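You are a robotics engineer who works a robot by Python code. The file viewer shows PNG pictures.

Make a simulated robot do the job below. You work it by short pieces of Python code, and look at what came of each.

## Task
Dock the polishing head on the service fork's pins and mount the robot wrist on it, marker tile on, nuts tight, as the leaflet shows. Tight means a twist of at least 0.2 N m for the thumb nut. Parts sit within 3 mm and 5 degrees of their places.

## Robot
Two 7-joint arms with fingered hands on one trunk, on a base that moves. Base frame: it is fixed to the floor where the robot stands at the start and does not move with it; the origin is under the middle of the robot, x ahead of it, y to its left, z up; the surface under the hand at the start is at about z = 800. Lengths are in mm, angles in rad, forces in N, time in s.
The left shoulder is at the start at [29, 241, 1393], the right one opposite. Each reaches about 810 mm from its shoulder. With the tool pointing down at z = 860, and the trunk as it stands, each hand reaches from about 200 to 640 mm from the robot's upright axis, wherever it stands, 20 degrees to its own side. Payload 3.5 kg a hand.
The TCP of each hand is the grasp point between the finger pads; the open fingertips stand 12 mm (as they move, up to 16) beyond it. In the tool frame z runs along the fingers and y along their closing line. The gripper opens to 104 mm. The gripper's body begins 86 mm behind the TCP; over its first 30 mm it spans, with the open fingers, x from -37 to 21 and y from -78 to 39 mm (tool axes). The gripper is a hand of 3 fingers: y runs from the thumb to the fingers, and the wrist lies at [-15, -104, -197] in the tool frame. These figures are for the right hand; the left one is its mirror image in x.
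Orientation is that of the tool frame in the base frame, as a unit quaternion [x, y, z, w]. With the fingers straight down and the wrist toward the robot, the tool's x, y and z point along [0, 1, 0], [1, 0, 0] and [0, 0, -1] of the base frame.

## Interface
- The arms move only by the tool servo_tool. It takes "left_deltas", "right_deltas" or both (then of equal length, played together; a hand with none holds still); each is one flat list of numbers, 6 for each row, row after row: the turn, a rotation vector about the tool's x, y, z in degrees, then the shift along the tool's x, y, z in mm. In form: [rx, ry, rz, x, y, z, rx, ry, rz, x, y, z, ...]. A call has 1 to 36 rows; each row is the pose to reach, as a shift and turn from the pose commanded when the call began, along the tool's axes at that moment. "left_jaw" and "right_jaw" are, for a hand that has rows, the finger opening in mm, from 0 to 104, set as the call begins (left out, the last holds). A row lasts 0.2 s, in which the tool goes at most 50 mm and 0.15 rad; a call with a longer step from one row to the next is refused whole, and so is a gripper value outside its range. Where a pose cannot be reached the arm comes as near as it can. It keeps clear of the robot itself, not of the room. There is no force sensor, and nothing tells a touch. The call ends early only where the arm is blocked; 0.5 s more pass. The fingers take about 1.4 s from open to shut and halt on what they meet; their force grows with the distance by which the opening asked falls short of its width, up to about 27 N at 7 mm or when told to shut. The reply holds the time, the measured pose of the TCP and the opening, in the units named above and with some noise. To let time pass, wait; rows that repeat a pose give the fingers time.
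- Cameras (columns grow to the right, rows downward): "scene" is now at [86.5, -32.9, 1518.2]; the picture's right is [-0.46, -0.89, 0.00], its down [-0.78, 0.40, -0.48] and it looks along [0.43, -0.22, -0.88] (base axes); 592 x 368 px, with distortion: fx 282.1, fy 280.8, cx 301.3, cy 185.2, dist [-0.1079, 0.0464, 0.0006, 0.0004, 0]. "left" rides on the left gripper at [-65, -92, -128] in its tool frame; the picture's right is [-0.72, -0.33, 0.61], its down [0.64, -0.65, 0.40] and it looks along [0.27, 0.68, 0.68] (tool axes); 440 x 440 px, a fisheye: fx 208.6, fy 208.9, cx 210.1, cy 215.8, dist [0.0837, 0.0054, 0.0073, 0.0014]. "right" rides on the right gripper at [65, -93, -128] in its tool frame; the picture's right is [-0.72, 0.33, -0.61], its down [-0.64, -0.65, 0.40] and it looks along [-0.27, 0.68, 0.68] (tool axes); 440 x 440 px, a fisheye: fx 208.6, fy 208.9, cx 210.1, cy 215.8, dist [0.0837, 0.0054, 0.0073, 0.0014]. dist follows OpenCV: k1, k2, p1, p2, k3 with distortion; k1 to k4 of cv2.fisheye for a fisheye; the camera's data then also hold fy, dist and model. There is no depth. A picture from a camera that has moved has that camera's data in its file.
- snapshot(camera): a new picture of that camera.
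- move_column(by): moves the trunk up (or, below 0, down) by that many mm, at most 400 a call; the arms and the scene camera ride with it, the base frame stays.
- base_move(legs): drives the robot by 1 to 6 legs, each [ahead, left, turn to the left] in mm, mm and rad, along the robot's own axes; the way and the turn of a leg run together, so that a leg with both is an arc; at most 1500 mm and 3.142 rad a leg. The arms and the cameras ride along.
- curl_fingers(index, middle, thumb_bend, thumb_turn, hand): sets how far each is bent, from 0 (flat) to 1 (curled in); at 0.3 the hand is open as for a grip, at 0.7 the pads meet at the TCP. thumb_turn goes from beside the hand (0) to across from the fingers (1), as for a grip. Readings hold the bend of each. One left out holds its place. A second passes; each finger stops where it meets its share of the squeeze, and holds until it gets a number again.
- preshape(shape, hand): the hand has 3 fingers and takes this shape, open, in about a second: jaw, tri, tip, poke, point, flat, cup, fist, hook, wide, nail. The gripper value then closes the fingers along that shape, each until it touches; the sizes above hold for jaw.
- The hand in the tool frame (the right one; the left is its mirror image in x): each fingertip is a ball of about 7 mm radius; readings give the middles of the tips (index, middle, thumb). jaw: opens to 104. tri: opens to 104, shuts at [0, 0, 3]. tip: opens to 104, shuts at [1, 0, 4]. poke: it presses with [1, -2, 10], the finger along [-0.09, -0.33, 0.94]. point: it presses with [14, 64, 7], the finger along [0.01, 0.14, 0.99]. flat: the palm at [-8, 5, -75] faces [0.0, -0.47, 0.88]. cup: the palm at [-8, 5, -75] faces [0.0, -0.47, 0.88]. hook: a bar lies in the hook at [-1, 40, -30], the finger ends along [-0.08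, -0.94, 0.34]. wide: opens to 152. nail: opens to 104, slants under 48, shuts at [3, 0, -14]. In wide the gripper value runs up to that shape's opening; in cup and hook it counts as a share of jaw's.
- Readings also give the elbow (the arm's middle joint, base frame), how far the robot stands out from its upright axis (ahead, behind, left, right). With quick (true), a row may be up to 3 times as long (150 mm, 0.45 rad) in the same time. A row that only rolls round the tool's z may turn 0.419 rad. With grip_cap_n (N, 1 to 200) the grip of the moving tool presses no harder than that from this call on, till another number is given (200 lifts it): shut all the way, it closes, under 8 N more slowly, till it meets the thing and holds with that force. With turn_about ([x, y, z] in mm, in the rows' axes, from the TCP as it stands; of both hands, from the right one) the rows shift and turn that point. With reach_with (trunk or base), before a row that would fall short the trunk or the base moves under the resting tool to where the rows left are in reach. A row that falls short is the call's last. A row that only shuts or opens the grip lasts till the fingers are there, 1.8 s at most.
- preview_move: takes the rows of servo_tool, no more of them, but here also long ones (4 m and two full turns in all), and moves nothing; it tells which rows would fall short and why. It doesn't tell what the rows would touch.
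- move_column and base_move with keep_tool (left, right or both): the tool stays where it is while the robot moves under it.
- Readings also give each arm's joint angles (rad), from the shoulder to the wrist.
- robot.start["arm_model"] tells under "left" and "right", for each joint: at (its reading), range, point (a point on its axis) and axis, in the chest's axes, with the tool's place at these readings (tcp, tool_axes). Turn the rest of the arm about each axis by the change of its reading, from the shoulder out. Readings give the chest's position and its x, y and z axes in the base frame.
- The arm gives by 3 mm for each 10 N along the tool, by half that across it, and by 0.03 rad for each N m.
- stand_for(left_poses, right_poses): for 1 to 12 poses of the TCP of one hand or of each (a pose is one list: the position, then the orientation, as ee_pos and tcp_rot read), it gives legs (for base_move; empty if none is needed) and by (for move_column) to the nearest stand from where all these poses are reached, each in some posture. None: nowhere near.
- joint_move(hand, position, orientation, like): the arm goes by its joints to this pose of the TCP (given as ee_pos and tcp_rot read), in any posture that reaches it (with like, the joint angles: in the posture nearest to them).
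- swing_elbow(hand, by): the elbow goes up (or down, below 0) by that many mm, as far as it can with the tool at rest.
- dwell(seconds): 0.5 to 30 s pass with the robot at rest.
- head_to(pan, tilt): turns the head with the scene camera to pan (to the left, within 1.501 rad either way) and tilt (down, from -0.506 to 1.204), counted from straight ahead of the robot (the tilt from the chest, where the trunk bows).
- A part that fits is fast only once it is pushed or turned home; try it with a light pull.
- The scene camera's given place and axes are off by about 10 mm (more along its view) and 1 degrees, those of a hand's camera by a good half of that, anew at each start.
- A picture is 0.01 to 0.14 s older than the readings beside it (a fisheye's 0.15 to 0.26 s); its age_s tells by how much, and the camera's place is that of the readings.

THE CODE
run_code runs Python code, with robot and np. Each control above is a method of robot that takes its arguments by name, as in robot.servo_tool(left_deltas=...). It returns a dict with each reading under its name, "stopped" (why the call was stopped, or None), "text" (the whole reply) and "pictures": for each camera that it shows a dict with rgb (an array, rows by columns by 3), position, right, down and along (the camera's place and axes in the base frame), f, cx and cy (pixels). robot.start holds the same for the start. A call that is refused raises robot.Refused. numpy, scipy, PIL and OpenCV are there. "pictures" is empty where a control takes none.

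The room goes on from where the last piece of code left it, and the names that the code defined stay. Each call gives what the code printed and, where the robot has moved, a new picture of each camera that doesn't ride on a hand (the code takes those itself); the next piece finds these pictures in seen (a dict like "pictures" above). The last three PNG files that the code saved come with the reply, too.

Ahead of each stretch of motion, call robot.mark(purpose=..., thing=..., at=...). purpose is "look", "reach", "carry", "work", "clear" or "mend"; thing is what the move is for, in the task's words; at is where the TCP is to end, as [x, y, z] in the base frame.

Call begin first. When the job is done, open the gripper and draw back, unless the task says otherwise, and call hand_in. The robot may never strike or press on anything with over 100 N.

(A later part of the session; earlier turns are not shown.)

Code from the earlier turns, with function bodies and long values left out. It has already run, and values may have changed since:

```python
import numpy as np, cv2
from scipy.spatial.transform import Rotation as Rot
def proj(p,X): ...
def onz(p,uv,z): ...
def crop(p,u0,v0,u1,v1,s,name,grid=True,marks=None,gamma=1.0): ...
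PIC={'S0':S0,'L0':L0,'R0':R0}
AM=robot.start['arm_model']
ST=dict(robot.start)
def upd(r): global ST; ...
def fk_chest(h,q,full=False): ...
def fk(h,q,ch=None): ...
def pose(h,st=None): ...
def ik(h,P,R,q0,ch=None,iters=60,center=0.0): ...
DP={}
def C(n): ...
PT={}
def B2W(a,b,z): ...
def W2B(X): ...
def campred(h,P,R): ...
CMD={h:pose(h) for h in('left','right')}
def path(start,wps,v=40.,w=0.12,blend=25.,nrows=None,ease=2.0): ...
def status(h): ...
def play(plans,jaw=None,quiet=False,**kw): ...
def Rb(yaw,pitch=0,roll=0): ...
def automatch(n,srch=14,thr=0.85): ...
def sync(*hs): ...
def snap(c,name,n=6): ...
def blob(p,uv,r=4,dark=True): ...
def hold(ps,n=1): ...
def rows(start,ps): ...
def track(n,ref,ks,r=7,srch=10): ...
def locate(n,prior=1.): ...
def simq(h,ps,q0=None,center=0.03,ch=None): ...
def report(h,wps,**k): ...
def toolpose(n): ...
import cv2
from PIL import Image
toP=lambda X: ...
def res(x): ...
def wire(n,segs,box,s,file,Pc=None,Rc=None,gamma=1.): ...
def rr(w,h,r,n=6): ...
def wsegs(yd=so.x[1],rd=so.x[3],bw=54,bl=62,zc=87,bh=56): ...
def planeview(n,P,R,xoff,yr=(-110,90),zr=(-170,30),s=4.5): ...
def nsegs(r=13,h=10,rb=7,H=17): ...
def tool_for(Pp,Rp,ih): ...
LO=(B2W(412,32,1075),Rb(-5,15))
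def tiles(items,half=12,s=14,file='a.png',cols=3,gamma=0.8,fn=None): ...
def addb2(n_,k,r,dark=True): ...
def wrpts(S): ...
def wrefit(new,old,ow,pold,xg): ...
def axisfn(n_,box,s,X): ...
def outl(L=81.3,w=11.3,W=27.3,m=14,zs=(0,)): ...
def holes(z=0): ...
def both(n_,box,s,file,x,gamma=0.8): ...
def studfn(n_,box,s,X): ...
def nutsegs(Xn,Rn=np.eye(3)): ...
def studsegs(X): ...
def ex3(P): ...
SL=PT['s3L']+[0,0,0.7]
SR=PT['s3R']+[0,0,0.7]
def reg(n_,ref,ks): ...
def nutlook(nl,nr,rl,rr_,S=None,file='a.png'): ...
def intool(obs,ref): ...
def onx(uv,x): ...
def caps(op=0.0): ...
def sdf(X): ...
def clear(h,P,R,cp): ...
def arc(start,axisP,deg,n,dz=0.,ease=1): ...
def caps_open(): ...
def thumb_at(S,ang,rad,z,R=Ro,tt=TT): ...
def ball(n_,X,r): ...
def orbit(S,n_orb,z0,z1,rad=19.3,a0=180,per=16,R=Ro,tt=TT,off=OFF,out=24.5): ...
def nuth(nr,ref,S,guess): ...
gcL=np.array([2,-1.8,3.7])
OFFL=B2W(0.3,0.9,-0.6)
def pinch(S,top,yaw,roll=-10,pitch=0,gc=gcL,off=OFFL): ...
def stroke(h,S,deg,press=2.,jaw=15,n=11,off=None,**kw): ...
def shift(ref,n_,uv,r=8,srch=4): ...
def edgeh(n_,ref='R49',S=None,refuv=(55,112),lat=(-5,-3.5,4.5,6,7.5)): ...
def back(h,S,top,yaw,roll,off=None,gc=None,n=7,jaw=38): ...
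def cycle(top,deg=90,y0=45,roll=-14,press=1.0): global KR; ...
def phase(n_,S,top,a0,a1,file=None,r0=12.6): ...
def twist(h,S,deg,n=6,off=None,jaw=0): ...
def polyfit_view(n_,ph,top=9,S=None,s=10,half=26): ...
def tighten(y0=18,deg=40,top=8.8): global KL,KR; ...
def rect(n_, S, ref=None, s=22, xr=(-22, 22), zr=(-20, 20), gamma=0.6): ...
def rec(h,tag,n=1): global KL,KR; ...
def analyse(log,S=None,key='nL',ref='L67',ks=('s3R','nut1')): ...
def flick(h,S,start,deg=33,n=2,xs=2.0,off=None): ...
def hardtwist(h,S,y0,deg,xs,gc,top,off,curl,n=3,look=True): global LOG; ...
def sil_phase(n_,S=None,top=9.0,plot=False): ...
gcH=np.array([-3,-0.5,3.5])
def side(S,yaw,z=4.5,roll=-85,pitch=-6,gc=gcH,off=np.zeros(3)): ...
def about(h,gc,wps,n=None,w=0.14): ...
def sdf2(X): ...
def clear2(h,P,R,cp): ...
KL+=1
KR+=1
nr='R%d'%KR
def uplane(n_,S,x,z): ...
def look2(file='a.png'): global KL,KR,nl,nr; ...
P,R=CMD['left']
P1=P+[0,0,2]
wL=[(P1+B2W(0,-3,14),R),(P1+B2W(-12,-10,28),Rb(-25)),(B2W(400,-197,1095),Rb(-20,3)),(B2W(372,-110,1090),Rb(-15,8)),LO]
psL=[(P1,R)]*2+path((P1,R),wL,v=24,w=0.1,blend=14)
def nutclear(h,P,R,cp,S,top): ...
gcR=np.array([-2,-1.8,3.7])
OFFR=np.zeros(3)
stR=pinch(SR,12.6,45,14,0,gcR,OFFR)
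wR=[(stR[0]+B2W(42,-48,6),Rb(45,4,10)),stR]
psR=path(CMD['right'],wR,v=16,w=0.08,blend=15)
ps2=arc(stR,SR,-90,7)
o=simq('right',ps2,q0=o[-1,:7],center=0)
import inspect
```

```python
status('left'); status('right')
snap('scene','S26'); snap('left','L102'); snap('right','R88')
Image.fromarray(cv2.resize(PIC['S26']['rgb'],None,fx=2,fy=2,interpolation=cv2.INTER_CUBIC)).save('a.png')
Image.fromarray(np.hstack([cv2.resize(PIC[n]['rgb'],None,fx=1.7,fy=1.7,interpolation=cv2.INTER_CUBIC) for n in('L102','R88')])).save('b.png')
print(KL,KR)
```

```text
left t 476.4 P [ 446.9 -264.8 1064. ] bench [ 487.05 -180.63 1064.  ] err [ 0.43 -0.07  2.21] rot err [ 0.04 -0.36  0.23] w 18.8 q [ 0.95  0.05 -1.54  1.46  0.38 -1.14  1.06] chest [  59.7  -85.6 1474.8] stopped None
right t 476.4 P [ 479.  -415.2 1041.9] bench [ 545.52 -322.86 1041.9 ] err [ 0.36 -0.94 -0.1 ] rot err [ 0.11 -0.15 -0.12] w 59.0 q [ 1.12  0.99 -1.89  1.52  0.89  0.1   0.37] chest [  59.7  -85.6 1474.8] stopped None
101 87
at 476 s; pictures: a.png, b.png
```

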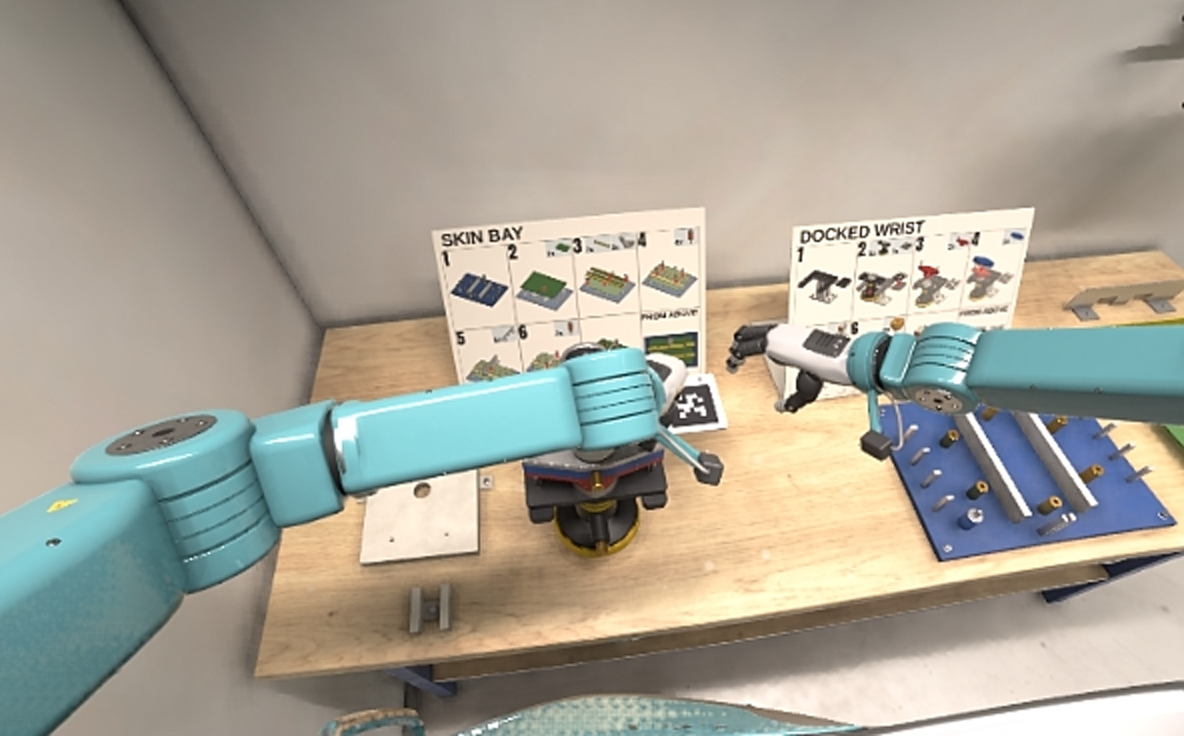

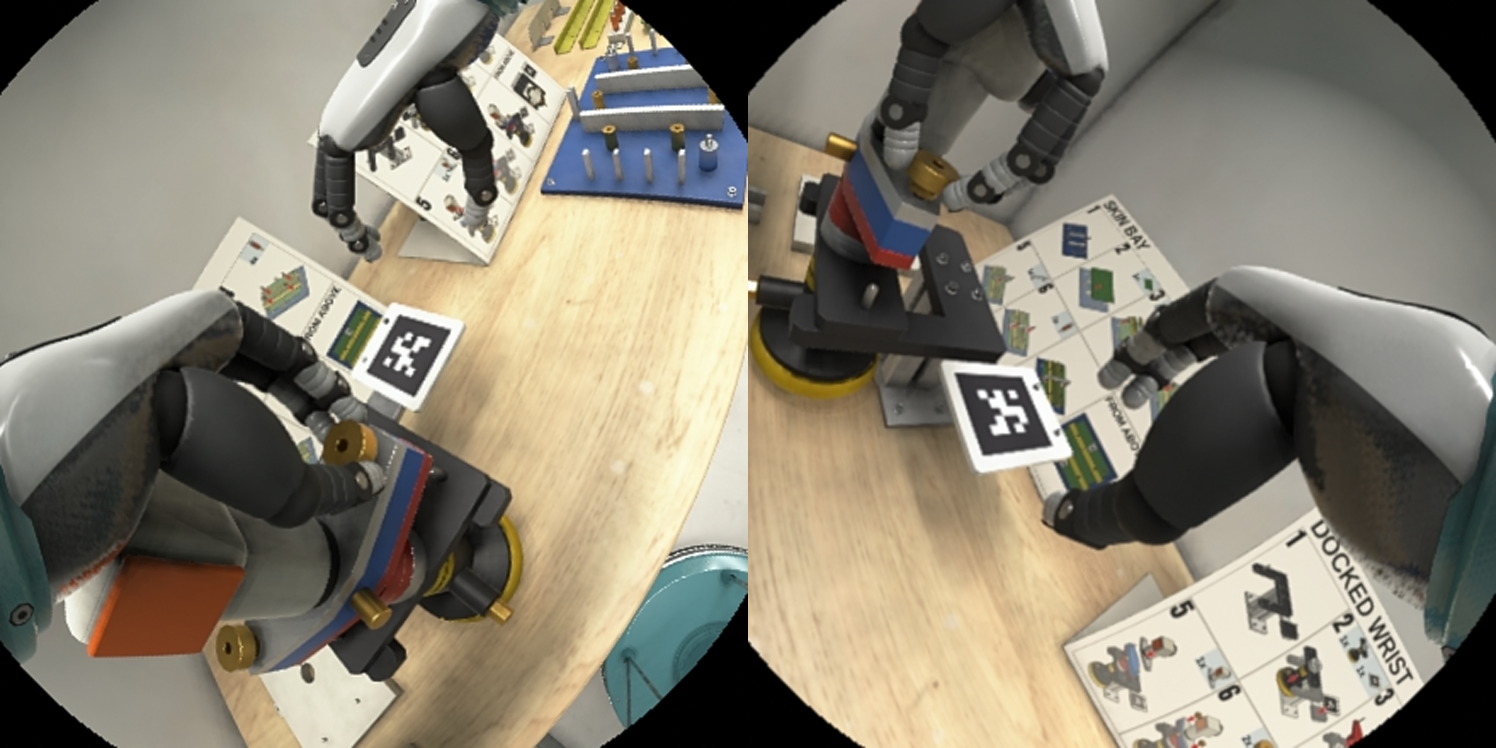

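```python
KL=102; KR=88
P,R=CMD['left']; print(W2B(P), Rot.from_matrix(Rb(0).T@R).as_rotvec(degrees=True))
cp=caps(8)
print('now',clear('left',P,R,cp),clear('left',P,R,caps(0)))
def chk(h,ps,cp,q0=None):
    o=simq(h,ps,center=0,q0=q0)
    for (P,R),x in zip(ps,o): 
        c=clear(h,P,R,cp); print(W2B(P).round(),round(c[0],1),c[1],clear2(h,P,R,cp),x[:7].round(2),x[7].round(1),x[8:].round())
    return o
st=(P+[0,0,2],R)
wL=[(P+B2W(0,-10,30),R),(B2W(484,-196,1195),Rb(-24,2)),(B2W(470,-110,1205),Rb(-16,6)),(B2W(455,-20,1195),Rb(-10,10)),(B2W(412,32,1110),Rb(-5,15))]
psL=path(st,wL,v=42,blend=20)
o=chk('left',psL,cp)
r=robot.preview_move(left_deltas=rows(CMD['left'],psL)); print(r['text'])
```

```text
[ 486.61 -180.63 1061.79] [ 0.  0. 29.]
now (np.float64(4.929943184574812), 'palm') (np.float64(4.929943184574812), 'palm')
[ 487. -184. 1073.] 15.1 palm (np.float64(19.8), 'index') [ 0.96  0.04 -1.53  1.48  0.4  -1.16  1.06] 0.0 [ 341.  152. 1300.]
[ 486. -191. 1101.] 23.3 thumb (np.float64(47.6), 'thumb') [ 1.    0.03 -1.5   1.52  0.43 -1.23  1.06] 0.0 [ 348.  147. 1310.]
[ 485. -193. 1140.] 28.7 thumb (np.float64(85.2), 'thumb') [ 1.04  0.02 -1.46  1.6   0.46 -1.34  1.09] 0.0 [ 356.  145. 1323.]
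[ 484. -195. 1177.] 40.8 thumb (np.float64(122.7), 'thumb') [ 1.09  0.01 -1.42  1.65  0.48 -1.44  1.12] 0.0 [ 363.  142. 1337.]
[ 481. -175. 1197.] 38.2 thumb (np.float64(141.8), 'thumb') [ 1.11  0.06 -1.39  1.77  0.47 -1.53  1.17] 0.0 [ 366.  157. 1341.]
[ 475. -138. 1202.] 32.5 thumb (np.float64(145.3), 'thumb') [ 1.09  0.17 -1.39  1.92  0.43 -1.59  1.24] 0.0 [ 363.  189. 1337.]
[ 468. -100. 1204.] 35.5 thumb (np.float64(146.9), 'thumb') [ 1.07  0.28 -1.39  2.06  0.39 -1.64  1.29] 0.0 [ 356.  222. 1333.]
[ 462.  -63. 1200.] 36.7 index (np.float64(144.8), 'thumb') [ 1.04  0.39 -1.41  2.18  0.34 -1.66  1.33] 0.0 [ 345.  256. 1329.]
[ 455.  -27. 1194.] 54.1 index (np.float64(142.4), 'thumb') [ 1.    0.51 -1.42  2.28  0.27 -1.66  1.37] 0.0 [ 329.  289. 1327.]
[ 442.   -4. 1169.] 64.7 index (np.float64(120.2), 'index') [ 0.93  0.59 -1.49  2.33  0.13 -1.64  1.43] 0.0 [ 309.  310. 1315.]
[ 427.   14. 1139.] 79.4 index (np.float64(96.0), 'index') [ 0.85  0.65 -1.57  2.34 -0.03 -1.61  1.49] 0.0 [ 287.  326. 1303.]
[ 416.   28. 1117.] 93.2 index (np.float64(82.7), 'index') [ 0.79  0.69 -1.62  2.33 -0.15 -1.58  1.54] 0.0 [ 270.  336. 1295.]
[ 412.   32. 1110.] 98.3 index (np.float64(79.7), 'index') [ 0.77  0.7  -1.64  2.33 -0.19 -1.57  1.56] 0.0 [ 265.  340. 1293.]
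every row is in reach
left fingertips at the last pose, as now bent (base frame): [[425.0, -52.0, 1110.0], [429.0, -36.0, 1110.0], [394.0, -38.0, 1102.0]]
at 476 s; pictures: scene
```

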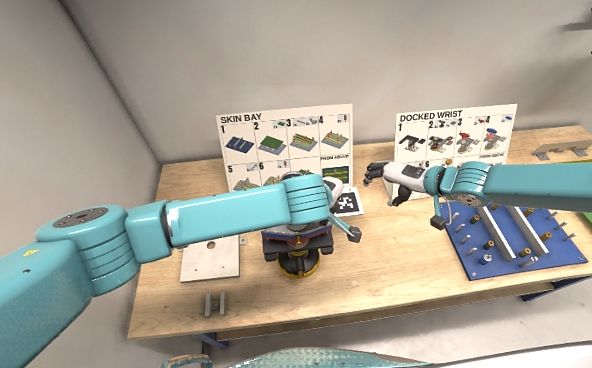

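```python
wL=[(P+B2W(0,-10,30),R),(B2W(484,-196,1195),Rb(-24,2)),(B2W(474,-110,1205),Rb(-14,8)),(B2W(466,-25,1190),Rb(-5,14))]
psL=path(st,wL,v=42,blend=20)
o=chk('left',psL,cp)
q1=o[-1,:7]
for LO in [(B2W(412,32,1075),Rb(-5,15)),(B2W(420,60,1075),Rb(-15,30)),(B2W(400,70,1080),Rb(-20,40))]:
    q2,e,ea=ik('left',*LO,np.array([-0.26,0.23,-0.58,2.23,-0.43,-1.09,0.58]))
    print('q2',q2.round(2),e)
    for s in np.linspace(0,1,8):
        q=q1+(q2-q1)*s; Pp,Rr,pts=fk('left',q); print(W2B(Pp).round(),round(clear('left',Pp,Rr,cp)[0]),W2B(pts[3]).round())
print(AM['left']['range'])
```

```text
[ 487. -184. 1073.] 15.1 palm (np.float64(19.8), 'index') [ 0.96  0.04 -1.53  1.48  0.4  -1.16  1.06] 0.0 [ 341.  152. 1300.]
[ 486. -191. 1101.] 23.3 thumb (np.float64(47.7), 'thumb') [ 1.    0.03 -1.5   1.52  0.43 -1.23  1.06] 0.0 [ 348.  147. 1310.]
[ 485. -193. 1140.] 28.7 thumb (np.float64(85.4), 'thumb') [ 1.04  0.02 -1.46  1.6   0.46 -1.34  1.09] 0.0 [ 356.  145. 1323.]
[ 484. -195. 1178.] 40.9 thumb (np.float64(122.9), 'thumb') [ 1.09  0.01 -1.42  1.65  0.48 -1.44  1.12] 0.0 [ 363.  142. 1337.]
[ 482. -175. 1197.] 37.9 thumb (np.float64(141.5), 'thumb') [ 1.1   0.06 -1.4   1.77  0.46 -1.53  1.18] 0.0 [ 366.  157. 1340.]
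[ 477. -137. 1202.] 31.3 thumb (np.float64(144.5), 'thumb') [ 1.09  0.17 -1.4   1.93  0.4  -1.6   1.27] 0.0 [ 363.  189. 1335.]
[ 473.  -99. 1203.] 32.1 thumb (np.float64(144.5), 'thumb') [ 1.06  0.27 -1.41  2.06  0.33 -1.66  1.34] 0.0 [ 356.  220. 1330.]
[ 469.  -62. 1196.] 35.8 index (np.float64(138.6), 'thumb') [ 1.03  0.38 -1.44  2.17  0.24 -1.7   1.4 ] 0.0 [ 344.  251. 1324.]
[ 467.  -34. 1192.] 49.3 index (np.float64(134.7), 'thumb') [ 1.    0.45 -1.46  2.23  0.17 -1.71  1.44] 0.0 [ 333.  273. 1321.]
[ 466.  -25. 1190.] 55.8 index (np.float64(133.5), 'thumb') [ 0.99  0.48 -1.47  2.25  0.15 -1.71  1.46] 0.0 [ 329.  281. 1321.]
q2 [-0.26  0.23 -0.57  2.23 -0.43 -1.09  0.58] 0.014950067113649353
[ 466.  -25. 1190.] 56 [ 329.  281. 1321.]
[ 453.  -53. 1182.] 28 [ 303.  271. 1281.]
[ 446.  -70. 1176.] 15 [ 271.  262. 1247.]
[ 443.  -75. 1168.] 7 [ 232.  253. 1218.]
[ 442.  -66. 1154.] 1 [ 188.  244. 1197.]
[ 439.  -44. 1134.] 22 [ 140.  236. 1183.]
[ 430.  -11. 1107.] 55 [  90.  228. 1178.]
[ 412.   32. 1075.] 98 [  39.  220. 1181.]
q2 [-0.38  0.44 -0.47  2.18 -0.47 -0.57  0.71] 1.4248665544954497e-05
[ 466.  -25. 1190.] 56 [ 329.  281. 1321.]
[ 459.  -54. 1179.] 26 [ 298.  279. 1280.]
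[ 456.  -68. 1172.] 13 [ 259.  279. 1246.]
[ 458.  -66. 1162.] 7 [ 215.  279. 1220.]
[ 459.  -50. 1147.] 16 [ 167.  279. 1203.]
[ 455.  -22. 1127.] 44 [ 115.  280. 1194.]
[ 443.   16. 1102.] 82 [  63.  281. 1196.]
[ 420.   60. 1075.] 124 [  11.  283. 1207.]
q2 [-0.56  0.4  -0.32  2.13 -0.67 -0.17  0.84] 0.00026199171272544777
[ 466.  -25. 1190.] 56 [ 329.  281. 1321.]
[ 462.  -65. 1185.] 26 [ 294.  278. 1275.]
[ 465.  -83. 1184.] 16 [ 249.  277. 1238.]
[ 471.  -78. 1179.] 8 [ 197.  276. 1211.]
[ 473.  -54. 1165.] 22 [ 141.  275. 1195.]
[ 464.  -17. 1142.] 50 [  82.  275. 1192.]
[ 441.   26. 1112.] 92 [  22.  276. 1201.]
[ 400.   70. 1080.] 140 [ -34.  277. 1223.]
[[-1.15192, 2.96706], [-0.40143, 2.56563], [-2.56563, 2.56563], [0.03491, 2.51327], [-2.86234, 2.86234], [-2.00713, 2.00713], [-3.00197, 3.00197]]
at 476 s; pictures: none, as the robot has not moved
```

```python
def circle(h,P,R,q,dirs=1,n=14,step=0.15):
    out=[]; q=np.array(q,float)
    for i in range(n):
        p,r,pts,axs=fk_chest(h,q,True); J=np.vstack([np.cross(axs,p-pts).T/300,axs.T]); nv=np.linalg.svd(J)[2][-1]
        z0=fk(h,q)[2][3][2]; z1=fk(h,q+1e-3*nv)[2][3][2]
        if i==0: nv*=np.sign(z1-z0)*dirs
        else: nv*=np.sign(nv@pv)
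        pv=nv; q,e,ea=ik(h,P,R,q+step*nv); out.append(np.r_[q,e,W2B(fk(h,q)[2][3])])
    return np.array(out)
cc=circle('left',*psL[-1],q1,-1,step=0.2)
print(cc.round(2))
for k in (3,5,7):
    ps2=path(psL[-1],[(B2W(425,30,1100),Rb(-5,18))],v=42)
    o2=simq('left',ps2,q0=cc[k,:7],center=0); print(k,o2[:,8:].round().tolist(),o2[-1,:7].round(2))
```

```text
[[   0.88    0.46   -1.36    2.25    0.09   -1.73    1.35    0.01  313.72  276.57 1296.59]
 [   0.77    0.44   -1.26    2.25    0.03   -1.73    1.24    0.01  296.73  269.75 1273.85]
 [   0.66    0.4    -1.15    2.25   -0.04   -1.73    1.12    0.01  278.38  260.   1252.55]
 [   0.56    0.35   -1.05    2.25   -0.1    -1.72    1.01    0.01  258.75  247.23 1233.02]
 [   0.46    0.29   -0.96    2.25   -0.16   -1.71    0.89    0.02  238.01  231.38 1215.67]
 [   0.37    0.22   -0.87    2.25   -0.23   -1.69    0.77    0.02  216.43  212.43 1200.98]
 [   0.28    0.15   -0.79    2.25   -0.29   -1.65    0.65    0.02  194.34  190.49 1189.49]
 [   0.2     0.06   -0.72    2.25   -0.34   -1.61    0.53    0.02  172.2   165.78 1181.72]
 [   0.12   -0.04   -0.65    2.25   -0.4    -1.57    0.41    0.02  150.53  138.69 1178.15]
 [   0.05   -0.14   -0.58    2.25   -0.45   -1.51    0.29    0.01  129.91  109.73 1179.14]
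 [  -0.02   -0.25   -0.52    2.25   -0.49   -1.45    0.16    0.01  110.92   79.56 1184.91]
 [  -0.08   -0.36   -0.47    2.25   -0.53   -1.38    0.04    0.01   94.14   48.92 1195.49]
 [  -0.11   -0.4    -0.45    2.25   -0.54   -1.36   -0.      0.     88.55   37.52 1200.66]
 [  -0.11   -0.4    -0.45    2.25   -0.54   -1.36   -0.      0.     88.54   37.52 1200.66]]
3 [[252.0, 255.0, 1231.0], [231.0, 276.0, 1227.0], [204.0, 302.0, 1226.0], [185.0, 319.0, 1228.0], [179.0, 324.0, 1229.0]] [ 0.3   0.63 -1.17  2.26 -0.38 -1.39  1.21]
5 [[208.0, 220.0, 1199.0], [185.0, 244.0, 1196.0], [155.0, 272.0, 1197.0], [134.0, 291.0, 1201.0], [128.0, 296.0, 1203.0]] [ 0.07  0.52 -0.91  2.26 -0.42 -1.3   0.99]
7 [[163.0, 174.0, 1180.0], [138.0, 197.0, 1176.0], [105.0, 226.0, 1178.0], [83.0, 246.0, 1182.0], [76.0, 252.0, 1184.0]] [-0.13  0.35 -0.69  2.26 -0.44 -1.19  0.73]
at 476 s; pictures: none, as the robot has not moved
```

```python
def capsw(h,P,R,op=8):
    cp=caps(op).copy()
    if h=='right': cp[:,0]*=-1
    return P+cp[:,:3]@R.T,cp[:,3]
def handgap(pl,pr):
    A,ra=capsw('left',*pl); B_,rb=capsw('right',*pr); return (np.linalg.norm(A[:,None]-B_[None],axis=2)-ra[:,None]-rb[None]).min()
for end in [(B2W(466,-25,1190),Rb(-5,14)),(B2W(510,5,1135),Rb(5,8)),(B2W(520,20,1110),Rb(5,5)),(B2W(520,20,1110),Rb(15,0)),(B2W(500,15,1090),Rb(10,0)),(B2W(480,10,1080),Rb(10,0)),(B2W(530,30,1110),Rb(0,10))]:
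    wL=[(P+B2W(0,-10,30),R),(B2W(484,-196,1195),Rb(-24,2)),(B2W(486,-110,1205),Rb(-14,4)),(B2W(494,-25,1190),Rb(-3,6)),end]
    ps=path(st,wL,v=42,blend=20); o=simq('left',ps,center=0); o3=simq('left',ps,center=0.03)
    print(W2B(end[0]).round(),len(ps),'elbow b',o[:,9].max().round(),o3[:,9].max().round(),o[-1,:7].round(2),'clear',min(clear('left',p,r_,cp)[0] for p,r_ in ps).round(),'gap',[handgap(end,pinch(SR,11,y,14,0,gcR,OFFR)).round() for y in(45,0,-45)])
```

```text
[ 466.  -25. 1190.] 11 elbow b 280.0 281.0 [ 0.98  0.48 -1.46  2.25  0.14 -1.72  1.45] clear 15.0 gap [np.float64(123.0), np.float64(78.0), np.float64(25.0)]
[ 510.    5. 1135.] 11 elbow b 282.0 284.0 [ 0.93  0.49 -1.41  2.    0.2  -1.6   1.48] clear 16.0 gap [np.float64(114.0), np.float64(41.0), np.float64(13.0)]
[ 520.   20. 1110.] 12 elbow b 291.0 293.0 [ 0.91  0.52 -1.4   1.92  0.24 -1.5   1.45] clear 16.0 gap [np.float64(126.0), np.float64(50.0), np.float64(3.0)]
[ 520.   20. 1110.] 13 elbow b 273.0 276.0 [ 0.91  0.44 -1.34  1.85  0.32 -1.63  1.53] clear 15.0 gap [np.float64(119.0), np.float64(52.0), np.float64(-7.0)]
[ 500.   15. 1090.] 12 elbow b 279.0 281.0 [ 0.87  0.47 -1.39  1.89  0.28 -1.57  1.51] clear 16.0 gap [np.float64(113.0), np.float64(36.0), np.float64(-8.0)]
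[ 480.   10. 1080.] 13 elbow b 278.0 279.0 [ 0.84  0.47 -1.42  1.93  0.24 -1.6   1.55] clear 15.0 gap [np.float64(106.0), np.float64(27.0), np.float64(7.0)]
[ 530.   30. 1110.] 12 elbow b 310.0 311.0 [ 0.9   0.59 -1.43  1.95  0.15 -1.38  1.43] clear 16.0 gap [np.float64(143.0), np.float64(65.0), np.float64(17.0)]
at 476 s; pictures: none, as the robot has not moved
```

```python
for end in [(B2W(412,32,1075),Rb(-5,15)),(B2W(420,60,1075),Rb(-10,20)),(B2W(400,70,1080),Rb(-20,30))]:
    ps2=path(psL[-1],[end],v=42); o2=simq('left',ps2,q0=cc[7,:7],center=0)
    print([handgap(end,pinch(SR,11,y,14,0,gcR,OFFR)).round() for y in(45,0,-45)],o2[:,9].max().round(),o2[-1,:7].round(2))
robot.mark(purpose='clear',thing='thumb nut',at=[float(x) for x in B2W(466,-25,1190)])
P,R=CMD['left']
r=play({'left':[(P+[0,0,1],R),(P+[0,0,2],R),(P+[0,0,2],R)]},{'left':42})
snap('right','R89',3); KR=89
crop(PIC['R89'],70,70,150,140,10,'a.png',gamma=0.7)
print(ST['left_fingertips'])
```

```text
[np.float64(172.0), np.float64(125.0), np.float64(88.0)] 255.0 [-0.16  0.35 -0.69  2.23 -0.43 -1.17  0.75]
[np.float64(195.0), np.float64(162.0), np.float64(113.0)] 293.0 [-0.22  0.49 -0.61  2.24 -0.37 -0.95  0.75]
[np.float64(211.0), np.float64(181.0), np.float64(134.0)] 331.0 [-0.4   0.62 -0.52  2.23 -0.48 -0.54  0.84]
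left t 478.2 P [ 446.4 -264.9 1063.6] bench [ 486.57 -180.81 1063.6 ] err [-0.07 -0.17 -0.19] rot err [ 0.15 -0.31  0.23] w 41.4 q [ 0.96  0.05 -1.56  1.46  0.39 -1.14  1.08] chest [  59.8  -86.1 1474.4] stopped None
[[-5.7, 28.6, 4.5], [11.6, 28.1, 3.5], [0.3, -29.0, 2.5]]
at 478 s; pictures: scene, a.png
```

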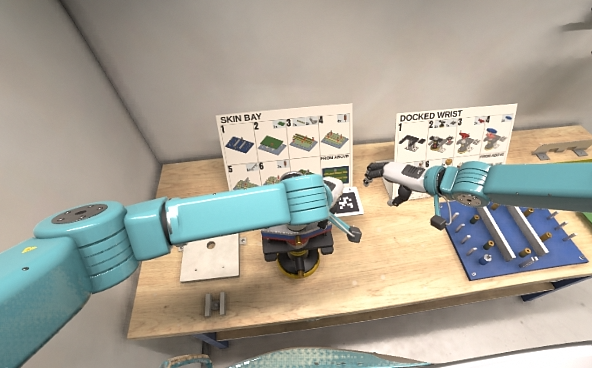

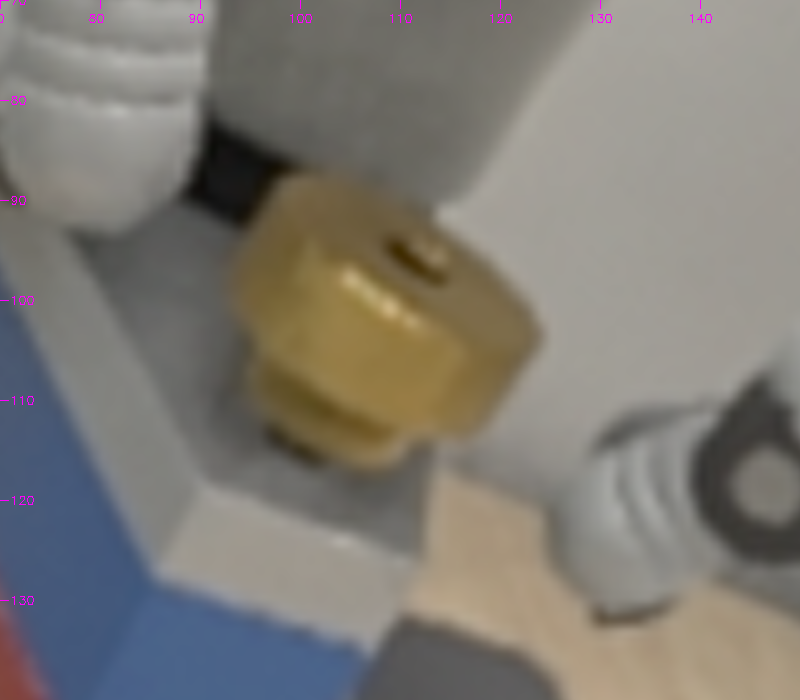

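```python
P,R=CMD['left']
wL=[(P+B2W(0,-10,28),R),(B2W(484,-196,1195),Rb(-24,2)),(B2W(474,-110,1205),Rb(-14,8)),(B2W(466,-25,1190),Rb(-5,14))]
psL=path(CMD['left'],wL,v=42,blend=20)
print([round(clear('left',p,r_,cp)[0]) for p,r_ in psL])
r=play({'left':psL})
print(W2B(np.array(ST['left_elbow'])))
cc=circle('left',*CMD['left'],ST['left_joint angles'],-1,step=0.2); print(cc[:10].round(2))
snap('right','R90',6); KR=90
```

```text
[15, 23, 29, 41, 38, 31, 32, 36, 49, 56]
left t 480.7 P [ 454.1 -109.3 1189.5] bench [ 466.33  -26.34 1189.5 ] err [ 0.08 -1.38 -0.5 ] rot err [ 0.07 -0.28 -0.25] w 41.8 q [ 1.    0.48 -1.48  2.25  0.15 -1.71  1.46] chest [  58.3  -86.4 1474.3] stopped None
[ 332.79  280.63 1324.  ]
[[   0.89    0.47   -1.37    2.25    0.1    -1.72    1.36    0.01  313.99  277.06 1299.02]
 [   0.78    0.44   -1.26    2.25    0.04   -1.73    1.25    0.01  297.25  270.45 1276.13]
 [   0.67    0.41   -1.16    2.25   -0.03   -1.73    1.13    0.01  279.13  260.91 1254.64]
 [   0.57    0.36   -1.06    2.25   -0.09   -1.72    1.02    0.01  259.74  248.36 1234.87]
 [   0.47    0.3    -0.97    2.25   -0.15   -1.71    0.9     0.02  239.22  232.71 1217.23]
 [   0.38    0.23   -0.88    2.25   -0.22   -1.69    0.78    0.02  217.84  213.96 1202.2 ]
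 [   0.29    0.16   -0.79    2.25   -0.28   -1.66    0.66    0.02  195.92  192.2  1190.32]
 [   0.21    0.07   -0.72    2.25   -0.33   -1.62    0.54    0.02  173.91  167.65 1182.1 ]
 [   0.13   -0.03   -0.65    2.25   -0.39   -1.57    0.42    0.02  152.31  140.68 1178.04]
 [   0.06   -0.13   -0.58    2.25   -0.44   -1.52    0.29    0.01  131.71  111.78 1178.5 ]]
at 481 s; pictures: scene
```

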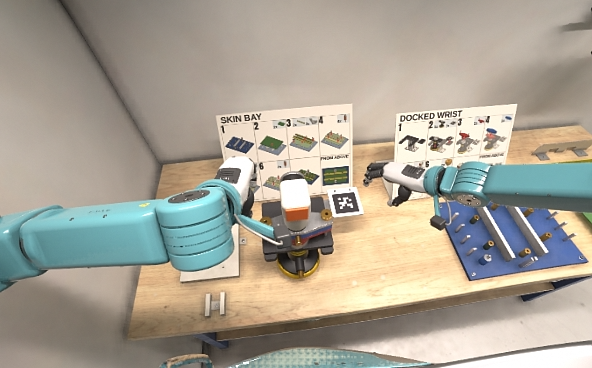

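```python
LO=(B2W(415,40,1075),Rb(-7,16))
robot.mark(purpose='clear',thing='thumb nut',at=[float(x) for x in LO[0]])
r=upd(robot.swing_elbow(hand='left',by=-138)); status('left'); print(W2B(np.array(ST['left_elbow'])))
ps2=report('left',[(B2W(450,0,1160),Rb(-6,15)),LO],v=42)
stR=pinch(SR,12.6,45,14,0,gcR,OFFR)
wR=[(stR[0]+B2W(42,-48,6),Rb(45,4,10)),stR]
psR=path(CMD['right'],wR,v=25,blend=15)
o=chk('right',psR,caps(7))
print([nutclear('right',p,r_,caps(7),SR,12.6) for p,r_ in psR])
o2=chk('right',arc(stR,SR,-90,7),caps(0),q0=o[-1,:7])
print(circle('right',*CMD['right'],ST['right_joint angles'],-1,step=0.25).round(2))
```

```text
left t 482.3 P [ 454.  -109.1 1189.6] bench [ 466.19  -26.17 1189.6 ] err [-0.02 -1.18 -0.4 ] rot err [ 0.09 -0.12 -0.25] w 41.8 q [ 0.28  0.14 -0.79  2.25 -0.29 -1.65  0.64] chest [  58.4  -86.3 1473.9] stopped None
[ 191.87  189.16 1189.2 ]
6 0 elbow b range 197.0 288.0 zmin 1184.0 q4max 2.3 q6min -1.62 err 0.0 end [-0.09  0.48 -0.76  2.23 -0.39 -1.16  0.85] [  87.  288. 1196.]
6 0.03 elbow b range 195.0 284.0 zmin 1183.0 q4max 2.3 q6min -1.62 err 0.0 end [-0.1   0.47 -0.74  2.23 -0.39 -1.15  0.83] [  83.  284. 1195.]
[ 544. -316. 1044.] 151.8 index (np.float64(94.8), 'index') [ 1.15  0.98 -1.92  1.54  0.89  0.07  0.39] 0.0 [ 262. -550. 1386.]
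[ 542. -299. 1049.] 134.0 index (np.float64(78.4), 'index') [ 1.25  0.94 -2.01  1.57  0.91  0.03  0.45] 0.0 [ 277. -543. 1397.]
[ 538. -276. 1055.] 110.7 index (np.float64(58.6), 'index') [ 1.37  0.86 -2.15  1.59  0.96 -0.    0.52] 0.0 [ 299. -529. 1415.]
[ 535. -254. 1062.] 86.8 index (np.float64(51.4), 'index') [ 1.5   0.76 -2.3   1.6   1.04  0.01  0.6 ] 0.0 [ 323. -508. 1437.]
[ 531. -231. 1068.] 63.2 index (np.float64(44.6), 'index') [ 1.62  0.63 -2.46  1.6   1.12  0.05  0.69] 0.0 [ 348. -478. 1462.]
[ 519. -212. 1069.] 43.5 index (np.float64(31.1), 'index') [ 1.64  0.58 -2.47  1.62  1.15  0.02  0.72] 0.0 [ 355. -466. 1467.]
[ 504. -194. 1067.] 22.4 index (np.float64(16.5), 'index') [ 1.59  0.59 -2.39  1.66  1.15 -0.06  0.71] 0.0 [ 354. -468. 1456.]
[ 492. -181. 1065.] 9.1 index (np.float64(11.2), 'middle') [ 1.56  0.6  -2.33  1.68  1.13 -0.12  0.73] 0.0 [ 353. -468. 1448.]
[ 488. -177. 1064.] 5.0 index (np.float64(8.4), 'middle') [ 1.54  0.6  -2.31  1.69  1.13 -0.14  0.73] 0.0 [ 353. -468. 1445.]
[113, 98, 78, 60, 43, 24, 7, 4, 5]
[ 489. -177. 1064.] 11.4 index (np.float64(7.6), 'middle') [ 1.33  0.72 -2.    1.75  0.88 -0.39  0.88] 0.0 [ 325. -495. 1402.]
[ 489. -177. 1064.] 19.1 index (np.float64(8.0), 'middle') [ 1.12  0.77 -1.75  1.86  0.55 -0.66  1.24] 0.0 [ 302. -504. 1364.]
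[ 490. -178. 1064.] 25.8 index (np.float64(8.0), 'middle') [ 0.99  0.74 -1.63  1.93  0.36 -0.92  1.52] 0.0 [ 293. -499. 1339.]
[ 490. -178. 1064.] 30.6 index (np.float64(7.6), 'middle') [ 0.92  0.68 -1.57  1.96  0.25 -1.17  1.75] 0.0 [ 291. -483. 1318.]
[ 490. -179. 1064.] 22.7 thumb (np.float64(7.2), 'middle') [ 0.86  0.59 -1.52  1.95  0.2  -1.42  1.95] 0.0 [ 293. -461. 1300.]
[ 490. -179. 1064.] 13.1 thumb (np.float64(7.7), 'middle') [ 0.82  0.49 -1.47  1.9   0.18 -1.64  2.12] 0.0 [ 296. -433. 1283.]
[ 490. -179. 1064.] 8.2 thumb (np.float64(7.9), 'middle') [ 0.8   0.44 -1.44  1.86  0.17 -1.73  2.19] 0.0 [ 297. -418. 1276.]
[[   1.09    0.99   -1.84    1.53    0.71    0.08    0.53    0.03  254.53 -552.72 1378.49]
 [   1.06    1.     -1.81    1.53    0.53    0.07    0.7     0.    252.09 -553.23 1375.68]
 [   1.04    1.     -1.78    1.53    0.35    0.06    0.87    0.    250.07 -553.59 1373.34]
 [   1.03    1.     -1.75    1.53    0.17    0.06    1.04    0.    248.29 -553.88 1371.25]
 [   1.01    1.     -1.72    1.53   -0.01    0.06    1.21    0.    246.61 -554.11 1369.27]
 [   0.99    1.     -1.7     1.53   -0.19    0.06    1.38    0.    244.93 -554.3  1367.26]
 [   0.97    1.     -1.67    1.53   -0.37    0.06    1.55    0.    243.14 -554.47 1365.11]
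 [   0.95    1.01   -1.64    1.53   -0.56    0.07    1.71    0.    241.11 -554.61 1362.65]
 [   0.92    1.01   -1.6     1.53   -0.74    0.08    1.88    0.    238.63 -554.71 1359.62]
 [   0.89    1.01   -1.55    1.53   -0.92    0.1     2.04    0.01  235.38 -554.71 1355.59]
 [   0.83    1.     -1.47    1.53   -1.09    0.12    2.19    0.01  230.78 -554.47 1349.78]
 [   0.76    1.     -1.37    1.53   -1.25    0.16    2.31    0.    224.18 -553.58 1341.15]
 [   0.66    0.98   -1.22    1.53   -1.39    0.22    2.39    0.    215.4  -551.32 1329.22]
 [   0.55    0.95   -1.05    1.53   -1.5     0.29    2.43    0.    205.07 -546.89 1314.39]]
at 482 s; pictures: scene
```

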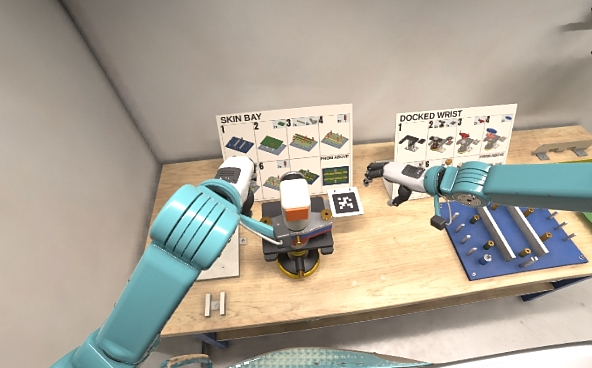

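```python
c2=circle('right',*stR,o[-1,:7],-1,n=22,step=0.3); print(c2.round(2))
for k in (2,5,8,11,14,17):
    oo=simq('right',arc(stR,SR,-90,7),q0=c2[k,:7],center=0); qq=np.vstack([c2[k,:7],oo[:,:7]])
    print(k,'max step',np.abs(np.diff(qq,axis=0)).max(0).round(2),'end',oo[-1,:7].round(2),oo[-1,8:].round())
print(AM['right']['range'])
```

```text
[[   1.47    0.65   -2.19    1.69    1.23   -0.22    0.55    0.    343.42 -478.89 1428.73]
 [   1.35    0.7    -2.01    1.69    1.27   -0.33    0.42    0.    329.85 -490.55 1405.24]
 [   1.2     0.74   -1.81    1.69    1.26   -0.45    0.32    0.    314.47 -498.35 1379.09]
 [   1.05    0.76   -1.59    1.69    1.23   -0.57    0.24    0.    298.67 -501.26 1352.72]
 [   0.9     0.75   -1.38    1.69    1.19   -0.68    0.17    0.    282.63 -499.34 1326.37]
 [   0.75    0.71   -1.17    1.69    1.14   -0.79    0.09    0.    266.23 -492.33 1299.91]
 [   0.61    0.65   -0.96    1.69    1.08   -0.91    0.02    0.    249.53 -479.55 1273.46]
 [   0.49    0.57   -0.76    1.69    1.01   -1.04   -0.07    0.    232.9  -460.12 1247.74]
 [   0.39    0.45   -0.58    1.69    0.93   -1.16   -0.17    0.    217.23 -433.53 1224.26]
 [   0.31    0.32   -0.4     1.69    0.84   -1.29   -0.27    0.    203.75 -400.18 1205.01]
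 [   0.26    0.18   -0.24    1.69    0.73   -1.4    -0.39    0.    193.7  -361.63 1191.91]
 [   0.23    0.03   -0.09    1.69    0.61   -1.51   -0.52    0.    187.94 -320.2  1186.15]
 [   0.23   -0.13    0.06    1.69    0.48   -1.59   -0.66    0.    186.8  -278.5  1188.05]
 [   0.25   -0.28    0.2     1.69    0.34   -1.66   -0.81    0.    190.11 -238.88 1197.12]
 [   0.29   -0.4     0.34    1.69    0.21   -1.69   -0.95    0.    196.53 -206.27 1210.69]
 [   0.29   -0.39    0.33    1.69    0.22   -1.69   -0.94    0.    196.04 -208.19 1209.71]
 [   0.29   -0.39    0.33    1.69    0.22   -1.69   -0.94    0.    196.1  -207.97 1209.82]
 [   0.29   -0.39    0.33    1.69    0.22   -1.69   -0.94    0.    196.09 -207.99 1209.81]
 [   0.29   -0.39    0.33    1.69    0.22   -1.69   -0.94    0.    196.09 -207.99 1209.81]
 [   0.29   -0.39    0.33    1.69    0.22   -1.69   -0.94    0.    196.09 -207.99 1209.81]
 [   0.29   -0.39    0.33    1.69    0.22   -1.69   -0.94    0.    196.09 -207.99 1209.81]
 [   0.29   -0.39    0.33    1.69    0.22   -1.69   -0.94    0.    196.09 -207.99 1209.81]]
2 max step [0.16 0.11 0.17 0.1  0.37 0.25 0.43] end [ 0.69  0.42 -1.31  1.86  0.08 -1.75  2.08] [ 278. -413. 1255.]
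5 max step [0.1  0.12 0.07 0.1  0.33 0.2  0.41] end [ 0.37  0.27 -0.93  1.86 -0.22 -1.72  1.72] [ 213. -375. 1202.]
8 max step [0.09 0.13 0.03 0.1  0.28 0.09 0.3 ] end [ 0.06 -0.09 -0.49  1.86 -0.6  -1.51  1.25] [ 133. -274. 1176.]
11 max step [0.09 0.12 0.09 0.1  0.27 0.08 0.37] end [-0.06 -0.4  -0.25  1.86 -0.8  -1.28  0.97] [ 101. -191. 1197.]
14 max step [0.11 0.   0.11 0.1  0.25 0.15 0.37] end [-0.06 -0.4  -0.25  1.86 -0.8  -1.28  0.97] [ 101. -191. 1197.]
17 max step [0.11 0.01 0.11 0.1  0.25 0.15 0.37] end [-0.06 -0.4  -0.25  1.86 -0.8  -1.28  0.97] [ 101. -191. 1197.]
[[-1.15192, 2.96706], [-0.40143, 2.56563], [-2.56563, 2.56563], [0.03491, 2.51327], [-2.86234, 2.86234], [-2.00713, 2.00713], [-3.00197, 3.00197]]
at 482 s; pictures: none, as the robot has not moved
```

```python
pre=(stR[0]+B2W(28,-33,5),Rb(45,3,11))
psR=path(CMD['right'],[pre],v=28)
ps2=path(CMD['left'],[(B2W(450,0,1160),Rb(-6,15)),LO],v=42)
n=max(len(psR),len(ps2)); psR=path(CMD['right'],[pre],nrows=n); ps2=path(CMD['left'],[(B2W(450,0,1160),Rb(-6,15)),LO],nrows=n)
r=robot.preview_move(left_deltas=rows(CMD['left'],ps2),right_deltas=rows(CMD['right'],psR)); print(r['text'][:400])
print([round(clear('left',p,r_,cp)[0]) for p,r_ in ps2])
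robot.mark(purpose='reach',thing='thumb nut',at=[float(x) for x in stR[0]])
r=play({'left':ps2,'right':psR},{'right':40})
print(W2B(np.array(ST['left_elbow'])),W2B(np.array(ST['right_elbow'])),ST['right_fingertips'])
snap('right','R91',6); KR=91; snap('left','L103',6); KL=103
Image.fromarray(np.hstack([cv2.resize(PIC[n]['rgb'],None,fx=1.7,fy=1.7,interpolation=cv2.INTER_CUBIC) for n in('L103','R91')])).save('b.png')
```

```text
every row is in reach
left fingertips at the last pose, as now bent (base frame): [[441.0, -49.0, 1079.0], [446.0, -33.0, 1079.0], [390.0, -27.0, 1064.0]]
right fingertips at the last pose, as now bent (base frame): [[498.0, -273.0, 1069.0], [508.0, -286.0, 1066.0], [440.0, -320.0, 1065.0]]
[57, 62, 72, 82, 93, 102, 105]
left t 484.2 P [ 415.7  -35.4 1074.8] bench [ 415.33   39.5  1074.8 ] err [ 0.24 -0.55 -0.2 ] rot err [-0.03  0.05  0.04] w 41.8 q [-0.06  0.5  -0.8   2.23 -0.39 -1.16  0.9 ] chest [  58.4  -86.3 1473.9] stopped None
right t 484.2 P [ 470.3 -299.8 1071.5] bench [ 516.33 -210.88 1071.5 ] err [-0.28 -1.02  2.06] rot err [-0.04  0.04  0.08] w 38.5 q [ 1.62  0.61 -2.44  1.64  1.21 -0.01  0.64] chest [  58.4  -86.3 1473.9] stopped None
[  97.26  294.23 1199.9 ] [ 351.1  -471.72 1461.3 ] [[6.2, 27.2, 5.0], [-10.7, 27.2, 4.1], [0.0, -28.7, 2.8]]
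at 484 s; pictures: scene, b.png
```

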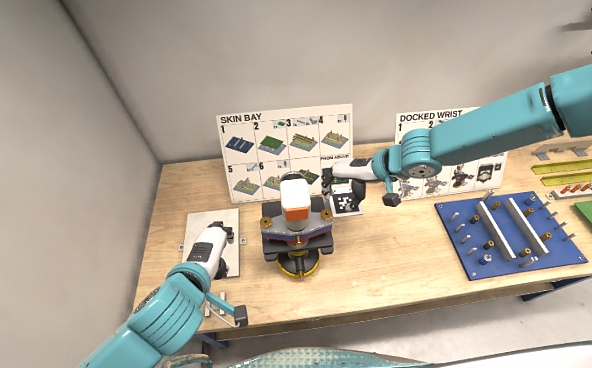

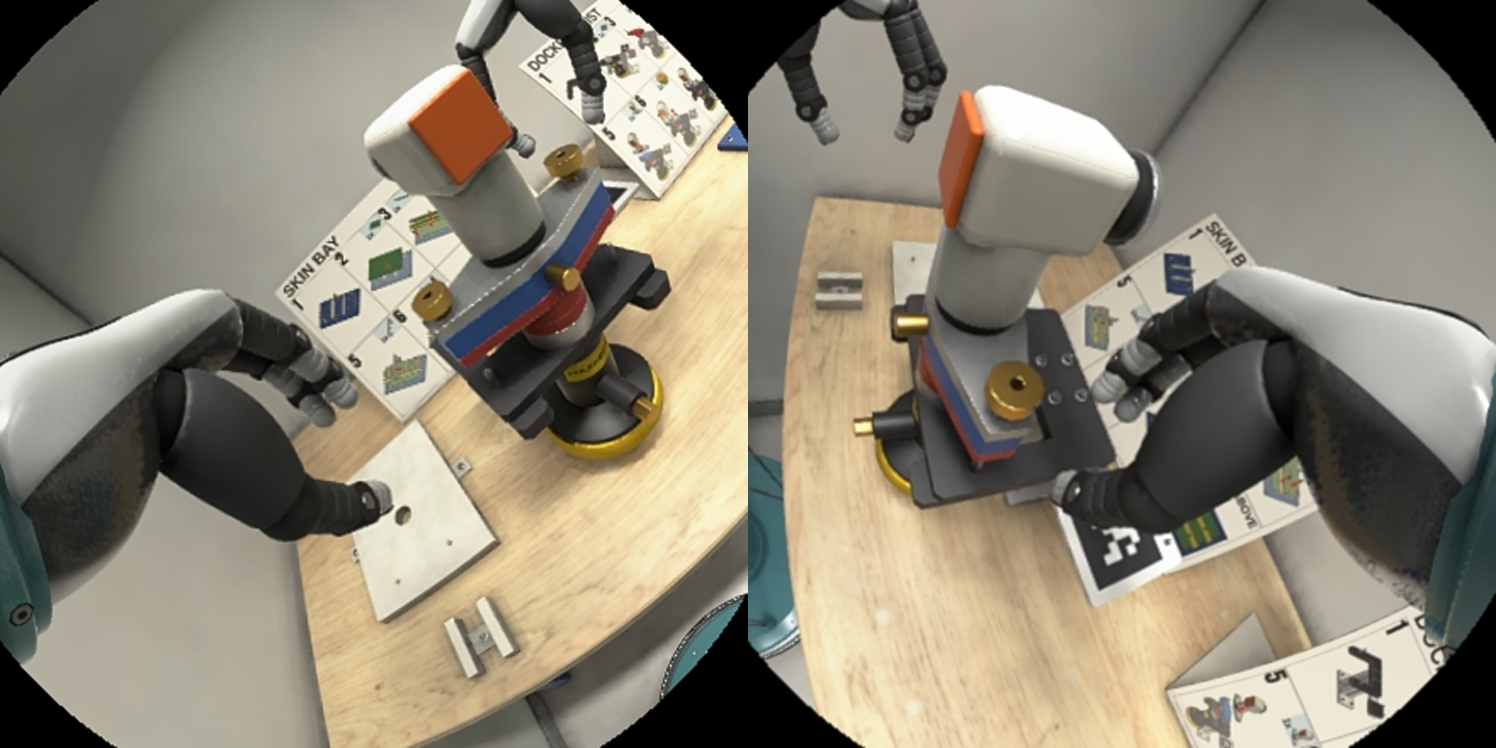

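```python
for n in('R90','R91','L103'):
    print(n,automatch(n))
    try: locate(n,2)
    except Exception as e: print(e)
Pt,Rt=toolpose('R91'); print('true-cmd',W2B(Pt-CMD['right'][0]),'true-read',W2B(Pt-pose('right')[0]),np.degrees(Rot.from_matrix(Rt@CMD['right'][1].T).as_rotvec()))
u=blob(PIC['R91'],tuple(proj(C('R91'),SR+[0,0,12.4])),6); u=blob(PIC['R91'],u,5); print(u,W2B(onz(C('R91'),u,SR[2]+12.4)-SR))
def nutview(n,S,top,half=24,s=11):
    c=C(n); uv=proj(c,S+[0,0,top-6]); box=tuple(np.r_[np.round(uv-half),np.round(uv+half)].astype(int))
    return wire(n,nutsegs(S+[0,0,top]),box,s,None,Pc=np.zeros(3),Rc=np.eye(3),gamma=0.7)
print(PT.keys())
Image.fromarray(np.hstack([nutview(n,SR,12.4) for n in('R90','R91','L103')])).save('a.png')
print(circle('right',*CMD['right'],ST['right_joint angles'],-1,n=14,step=0.3).round(2))
```

```text
R90 23
R90 23 med 0.06 max 0.25 [-0.01  0.06  0.09] [-0.26  0.76  0.03]
R91 9
R91 9 med 0.12 max 0.26 [ 0.12 -0.17  0.11] [ 1.62  0.16 -0.11]
L103 26
L103 26 med 0.08 max 2.55 [-0.03 -0.02 -0.12] [-0.79  0.08  0.8 ]
true-cmd [ 1.42 -1.04  1.23] true-read [ 1.52  0.01 -0.83] [-0.01 -0.12 -0.01]
(np.float64(157.59554842590734), np.float64(225.84439542811307)) [ 0.65 -0.02 12.4 ]
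dict_keys(['polL', 'polR', 'polC', 'bluL', 'bluR', 'redLt', 'redLb', 'redRt', 'redRb', 'nut1', 'nut2', 'tileL', 'tileR', 'tag1', 'tag2', 'tag3', 'tag4', 'sc1', 'sc2', 'sc3', 'sc4', 'pinLt', 'pinLb', 'pinRt', 'pinRb', 'inL', 'inR', 'trayscrewR', 'trayc1', 'trayc2', 'knot', 'leafBL', 'n5', 'blue4', 'tileabove', 'wrH1', 'spot1', 'spot2', 'sk0', 'sk1', 'sk2', 'sk3', 'sk4', 'sk5', 'sk6', 'sk7', 'sk8', 'sk9', 'sk10', 'sk11', 'sk12', 'sk13', 'sk14', 'sk15', 'sk16', 'sk17', 'sk18', 'dk0', 'dk1', 'dk2', 'dk3', 'dk4', 'dk5', 'dk6', 'dk7', 'dk8', 'dk9', 'dk10', 'dk11', 'dk12', 'dk13', 'dk14', 'dk15', 'dk16', 'dk17', 'dk18', 'dk19', 'dk20', 'tb0', 'tb1', 'tb2', 'tb3', 'tpLt', 'tpLb', 'tpRt', 'brFL', 'brFR', 'wrH2', 'spot0', 'polL0', 'polR0', 'polC0', 'hL1', 'hR1', 'hL2', 'hR2', 'tpRb', 'hpLt', 'hpRt', 'hubC', 'tg1', 'tg2', 'tg3', 'tg4', 'sLt', 'sRt', 'sLb', 'sRb', 'rFRt', 'rBRt', 's3L', 's3R', 'nA0', 'nL'])
[[   1.61    0.62   -2.41    1.64    1.41   -0.03    0.42    0.    350.03 -474.09 1459.14]
 [   1.58    0.63   -2.37    1.63    1.47   -0.06    0.34    0.01  347.22 -478.06 1454.5 ]
 [   1.51    0.69   -2.24    1.63    1.48   -0.14    0.25    0.01  337.61 -489.7  1438.51]
 [   1.38    0.75   -2.03    1.64    1.44   -0.27    0.18    0.    322.52 -502.76 1413.11]
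 [   1.23    0.79   -1.82    1.64    1.39   -0.39    0.12    0.    307.6  -510.36 1387.68]
 [   1.08    0.81   -1.6     1.64    1.34   -0.5     0.07    0.    292.99 -513.16 1362.5 ]
 [   0.92    0.8    -1.38    1.64    1.29   -0.61    0.01    0.    278.51 -511.52 1337.3 ]
 [   0.78    0.77   -1.16    1.64    1.23   -0.72   -0.05    0.    264.   -505.23 1311.76]
 [   0.64    0.71   -0.95    1.63    1.17   -0.84   -0.11    0.    249.44 -493.6  1285.82]
 [   0.52    0.62   -0.75    1.63    1.09   -0.96   -0.19    0.    235.17 -475.67 1260.04]
 [   0.42    0.52   -0.56    1.63    1.01   -1.09   -0.27    0.    222.01 -450.77 1235.77]
 [   0.35    0.39   -0.38    1.63    0.91   -1.22   -0.37    0.    211.12 -419.1  1215.03]
 [   0.3     0.24   -0.21    1.63    0.8    -1.34   -0.48    0.    203.64 -382.01 1199.88]
 [   0.28    0.09   -0.06    1.63    0.68   -1.45   -0.6     0.    200.33 -341.74 1191.79]]
at 484 s; pictures: a.png
```

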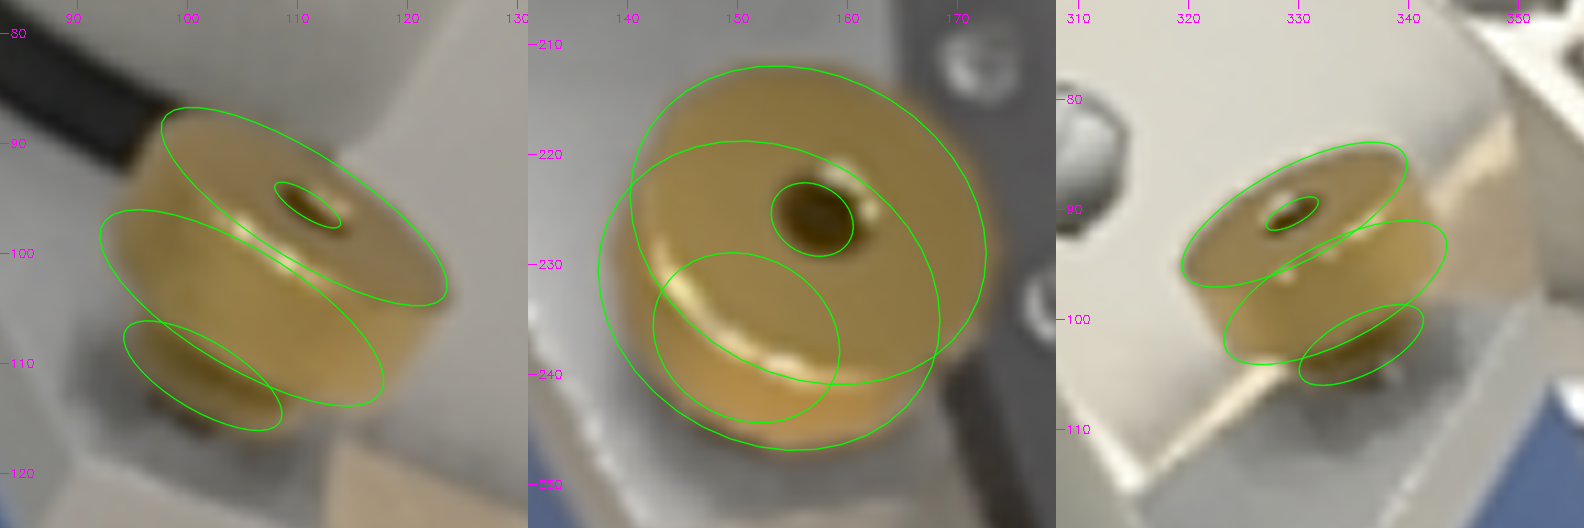

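```python
r=upd(robot.swing_elbow(hand='right',by=-150)); status('right'); print(W2B(np.array(ST['right_elbow'])))
snap('right','R92',6); KR=92; automatch('R92'); locate('R92',2)
Pt,Rt=toolpose('R92'); print('true-cmd',W2B(Pt-CMD['right'][0]),'true-read',W2B(Pt-pose('right')[0]),np.degrees(Rot.from_matrix(Rt@CMD['right'][1].T).as_rotvec()))
u=blob(PIC['R92'],tuple(proj(C('R92'),SR+[0,0,12.4])),6); u=blob(PIC['R92'],u,5); print(u,W2B(onz(C('R92'),u,SR[2]+12.4)-SR))
```

```text
right t 486.4 P [ 470.7 -300.1 1068.9] bench [ 516.77 -211.1  1068.9 ] err [ 0.12 -1.32 -0.54] rot err [ 0.06 -0.01  0.08] w 38.5 q [ 0.79  0.78 -1.19  1.64  1.24 -0.71 -0.04] chest [  58.4  -86.4 1473.9] stopped None
[ 264.53 -505.96 1316.  ]
R92 9 med 0.12 max 0.20 [0.09 0.04 0.1 ] [ 1.56  0.04 -0.42]
true-cmd [ 0.88 -0.66  0.42] true-read [0.53 0.62 0.97] [-0.02  0.04  0.06]
(np.float64(158.234673032341), np.float64(226.11320494869966)) [ 0.19 -0.36 12.4 ]
at 486 s; pictures: scene
```

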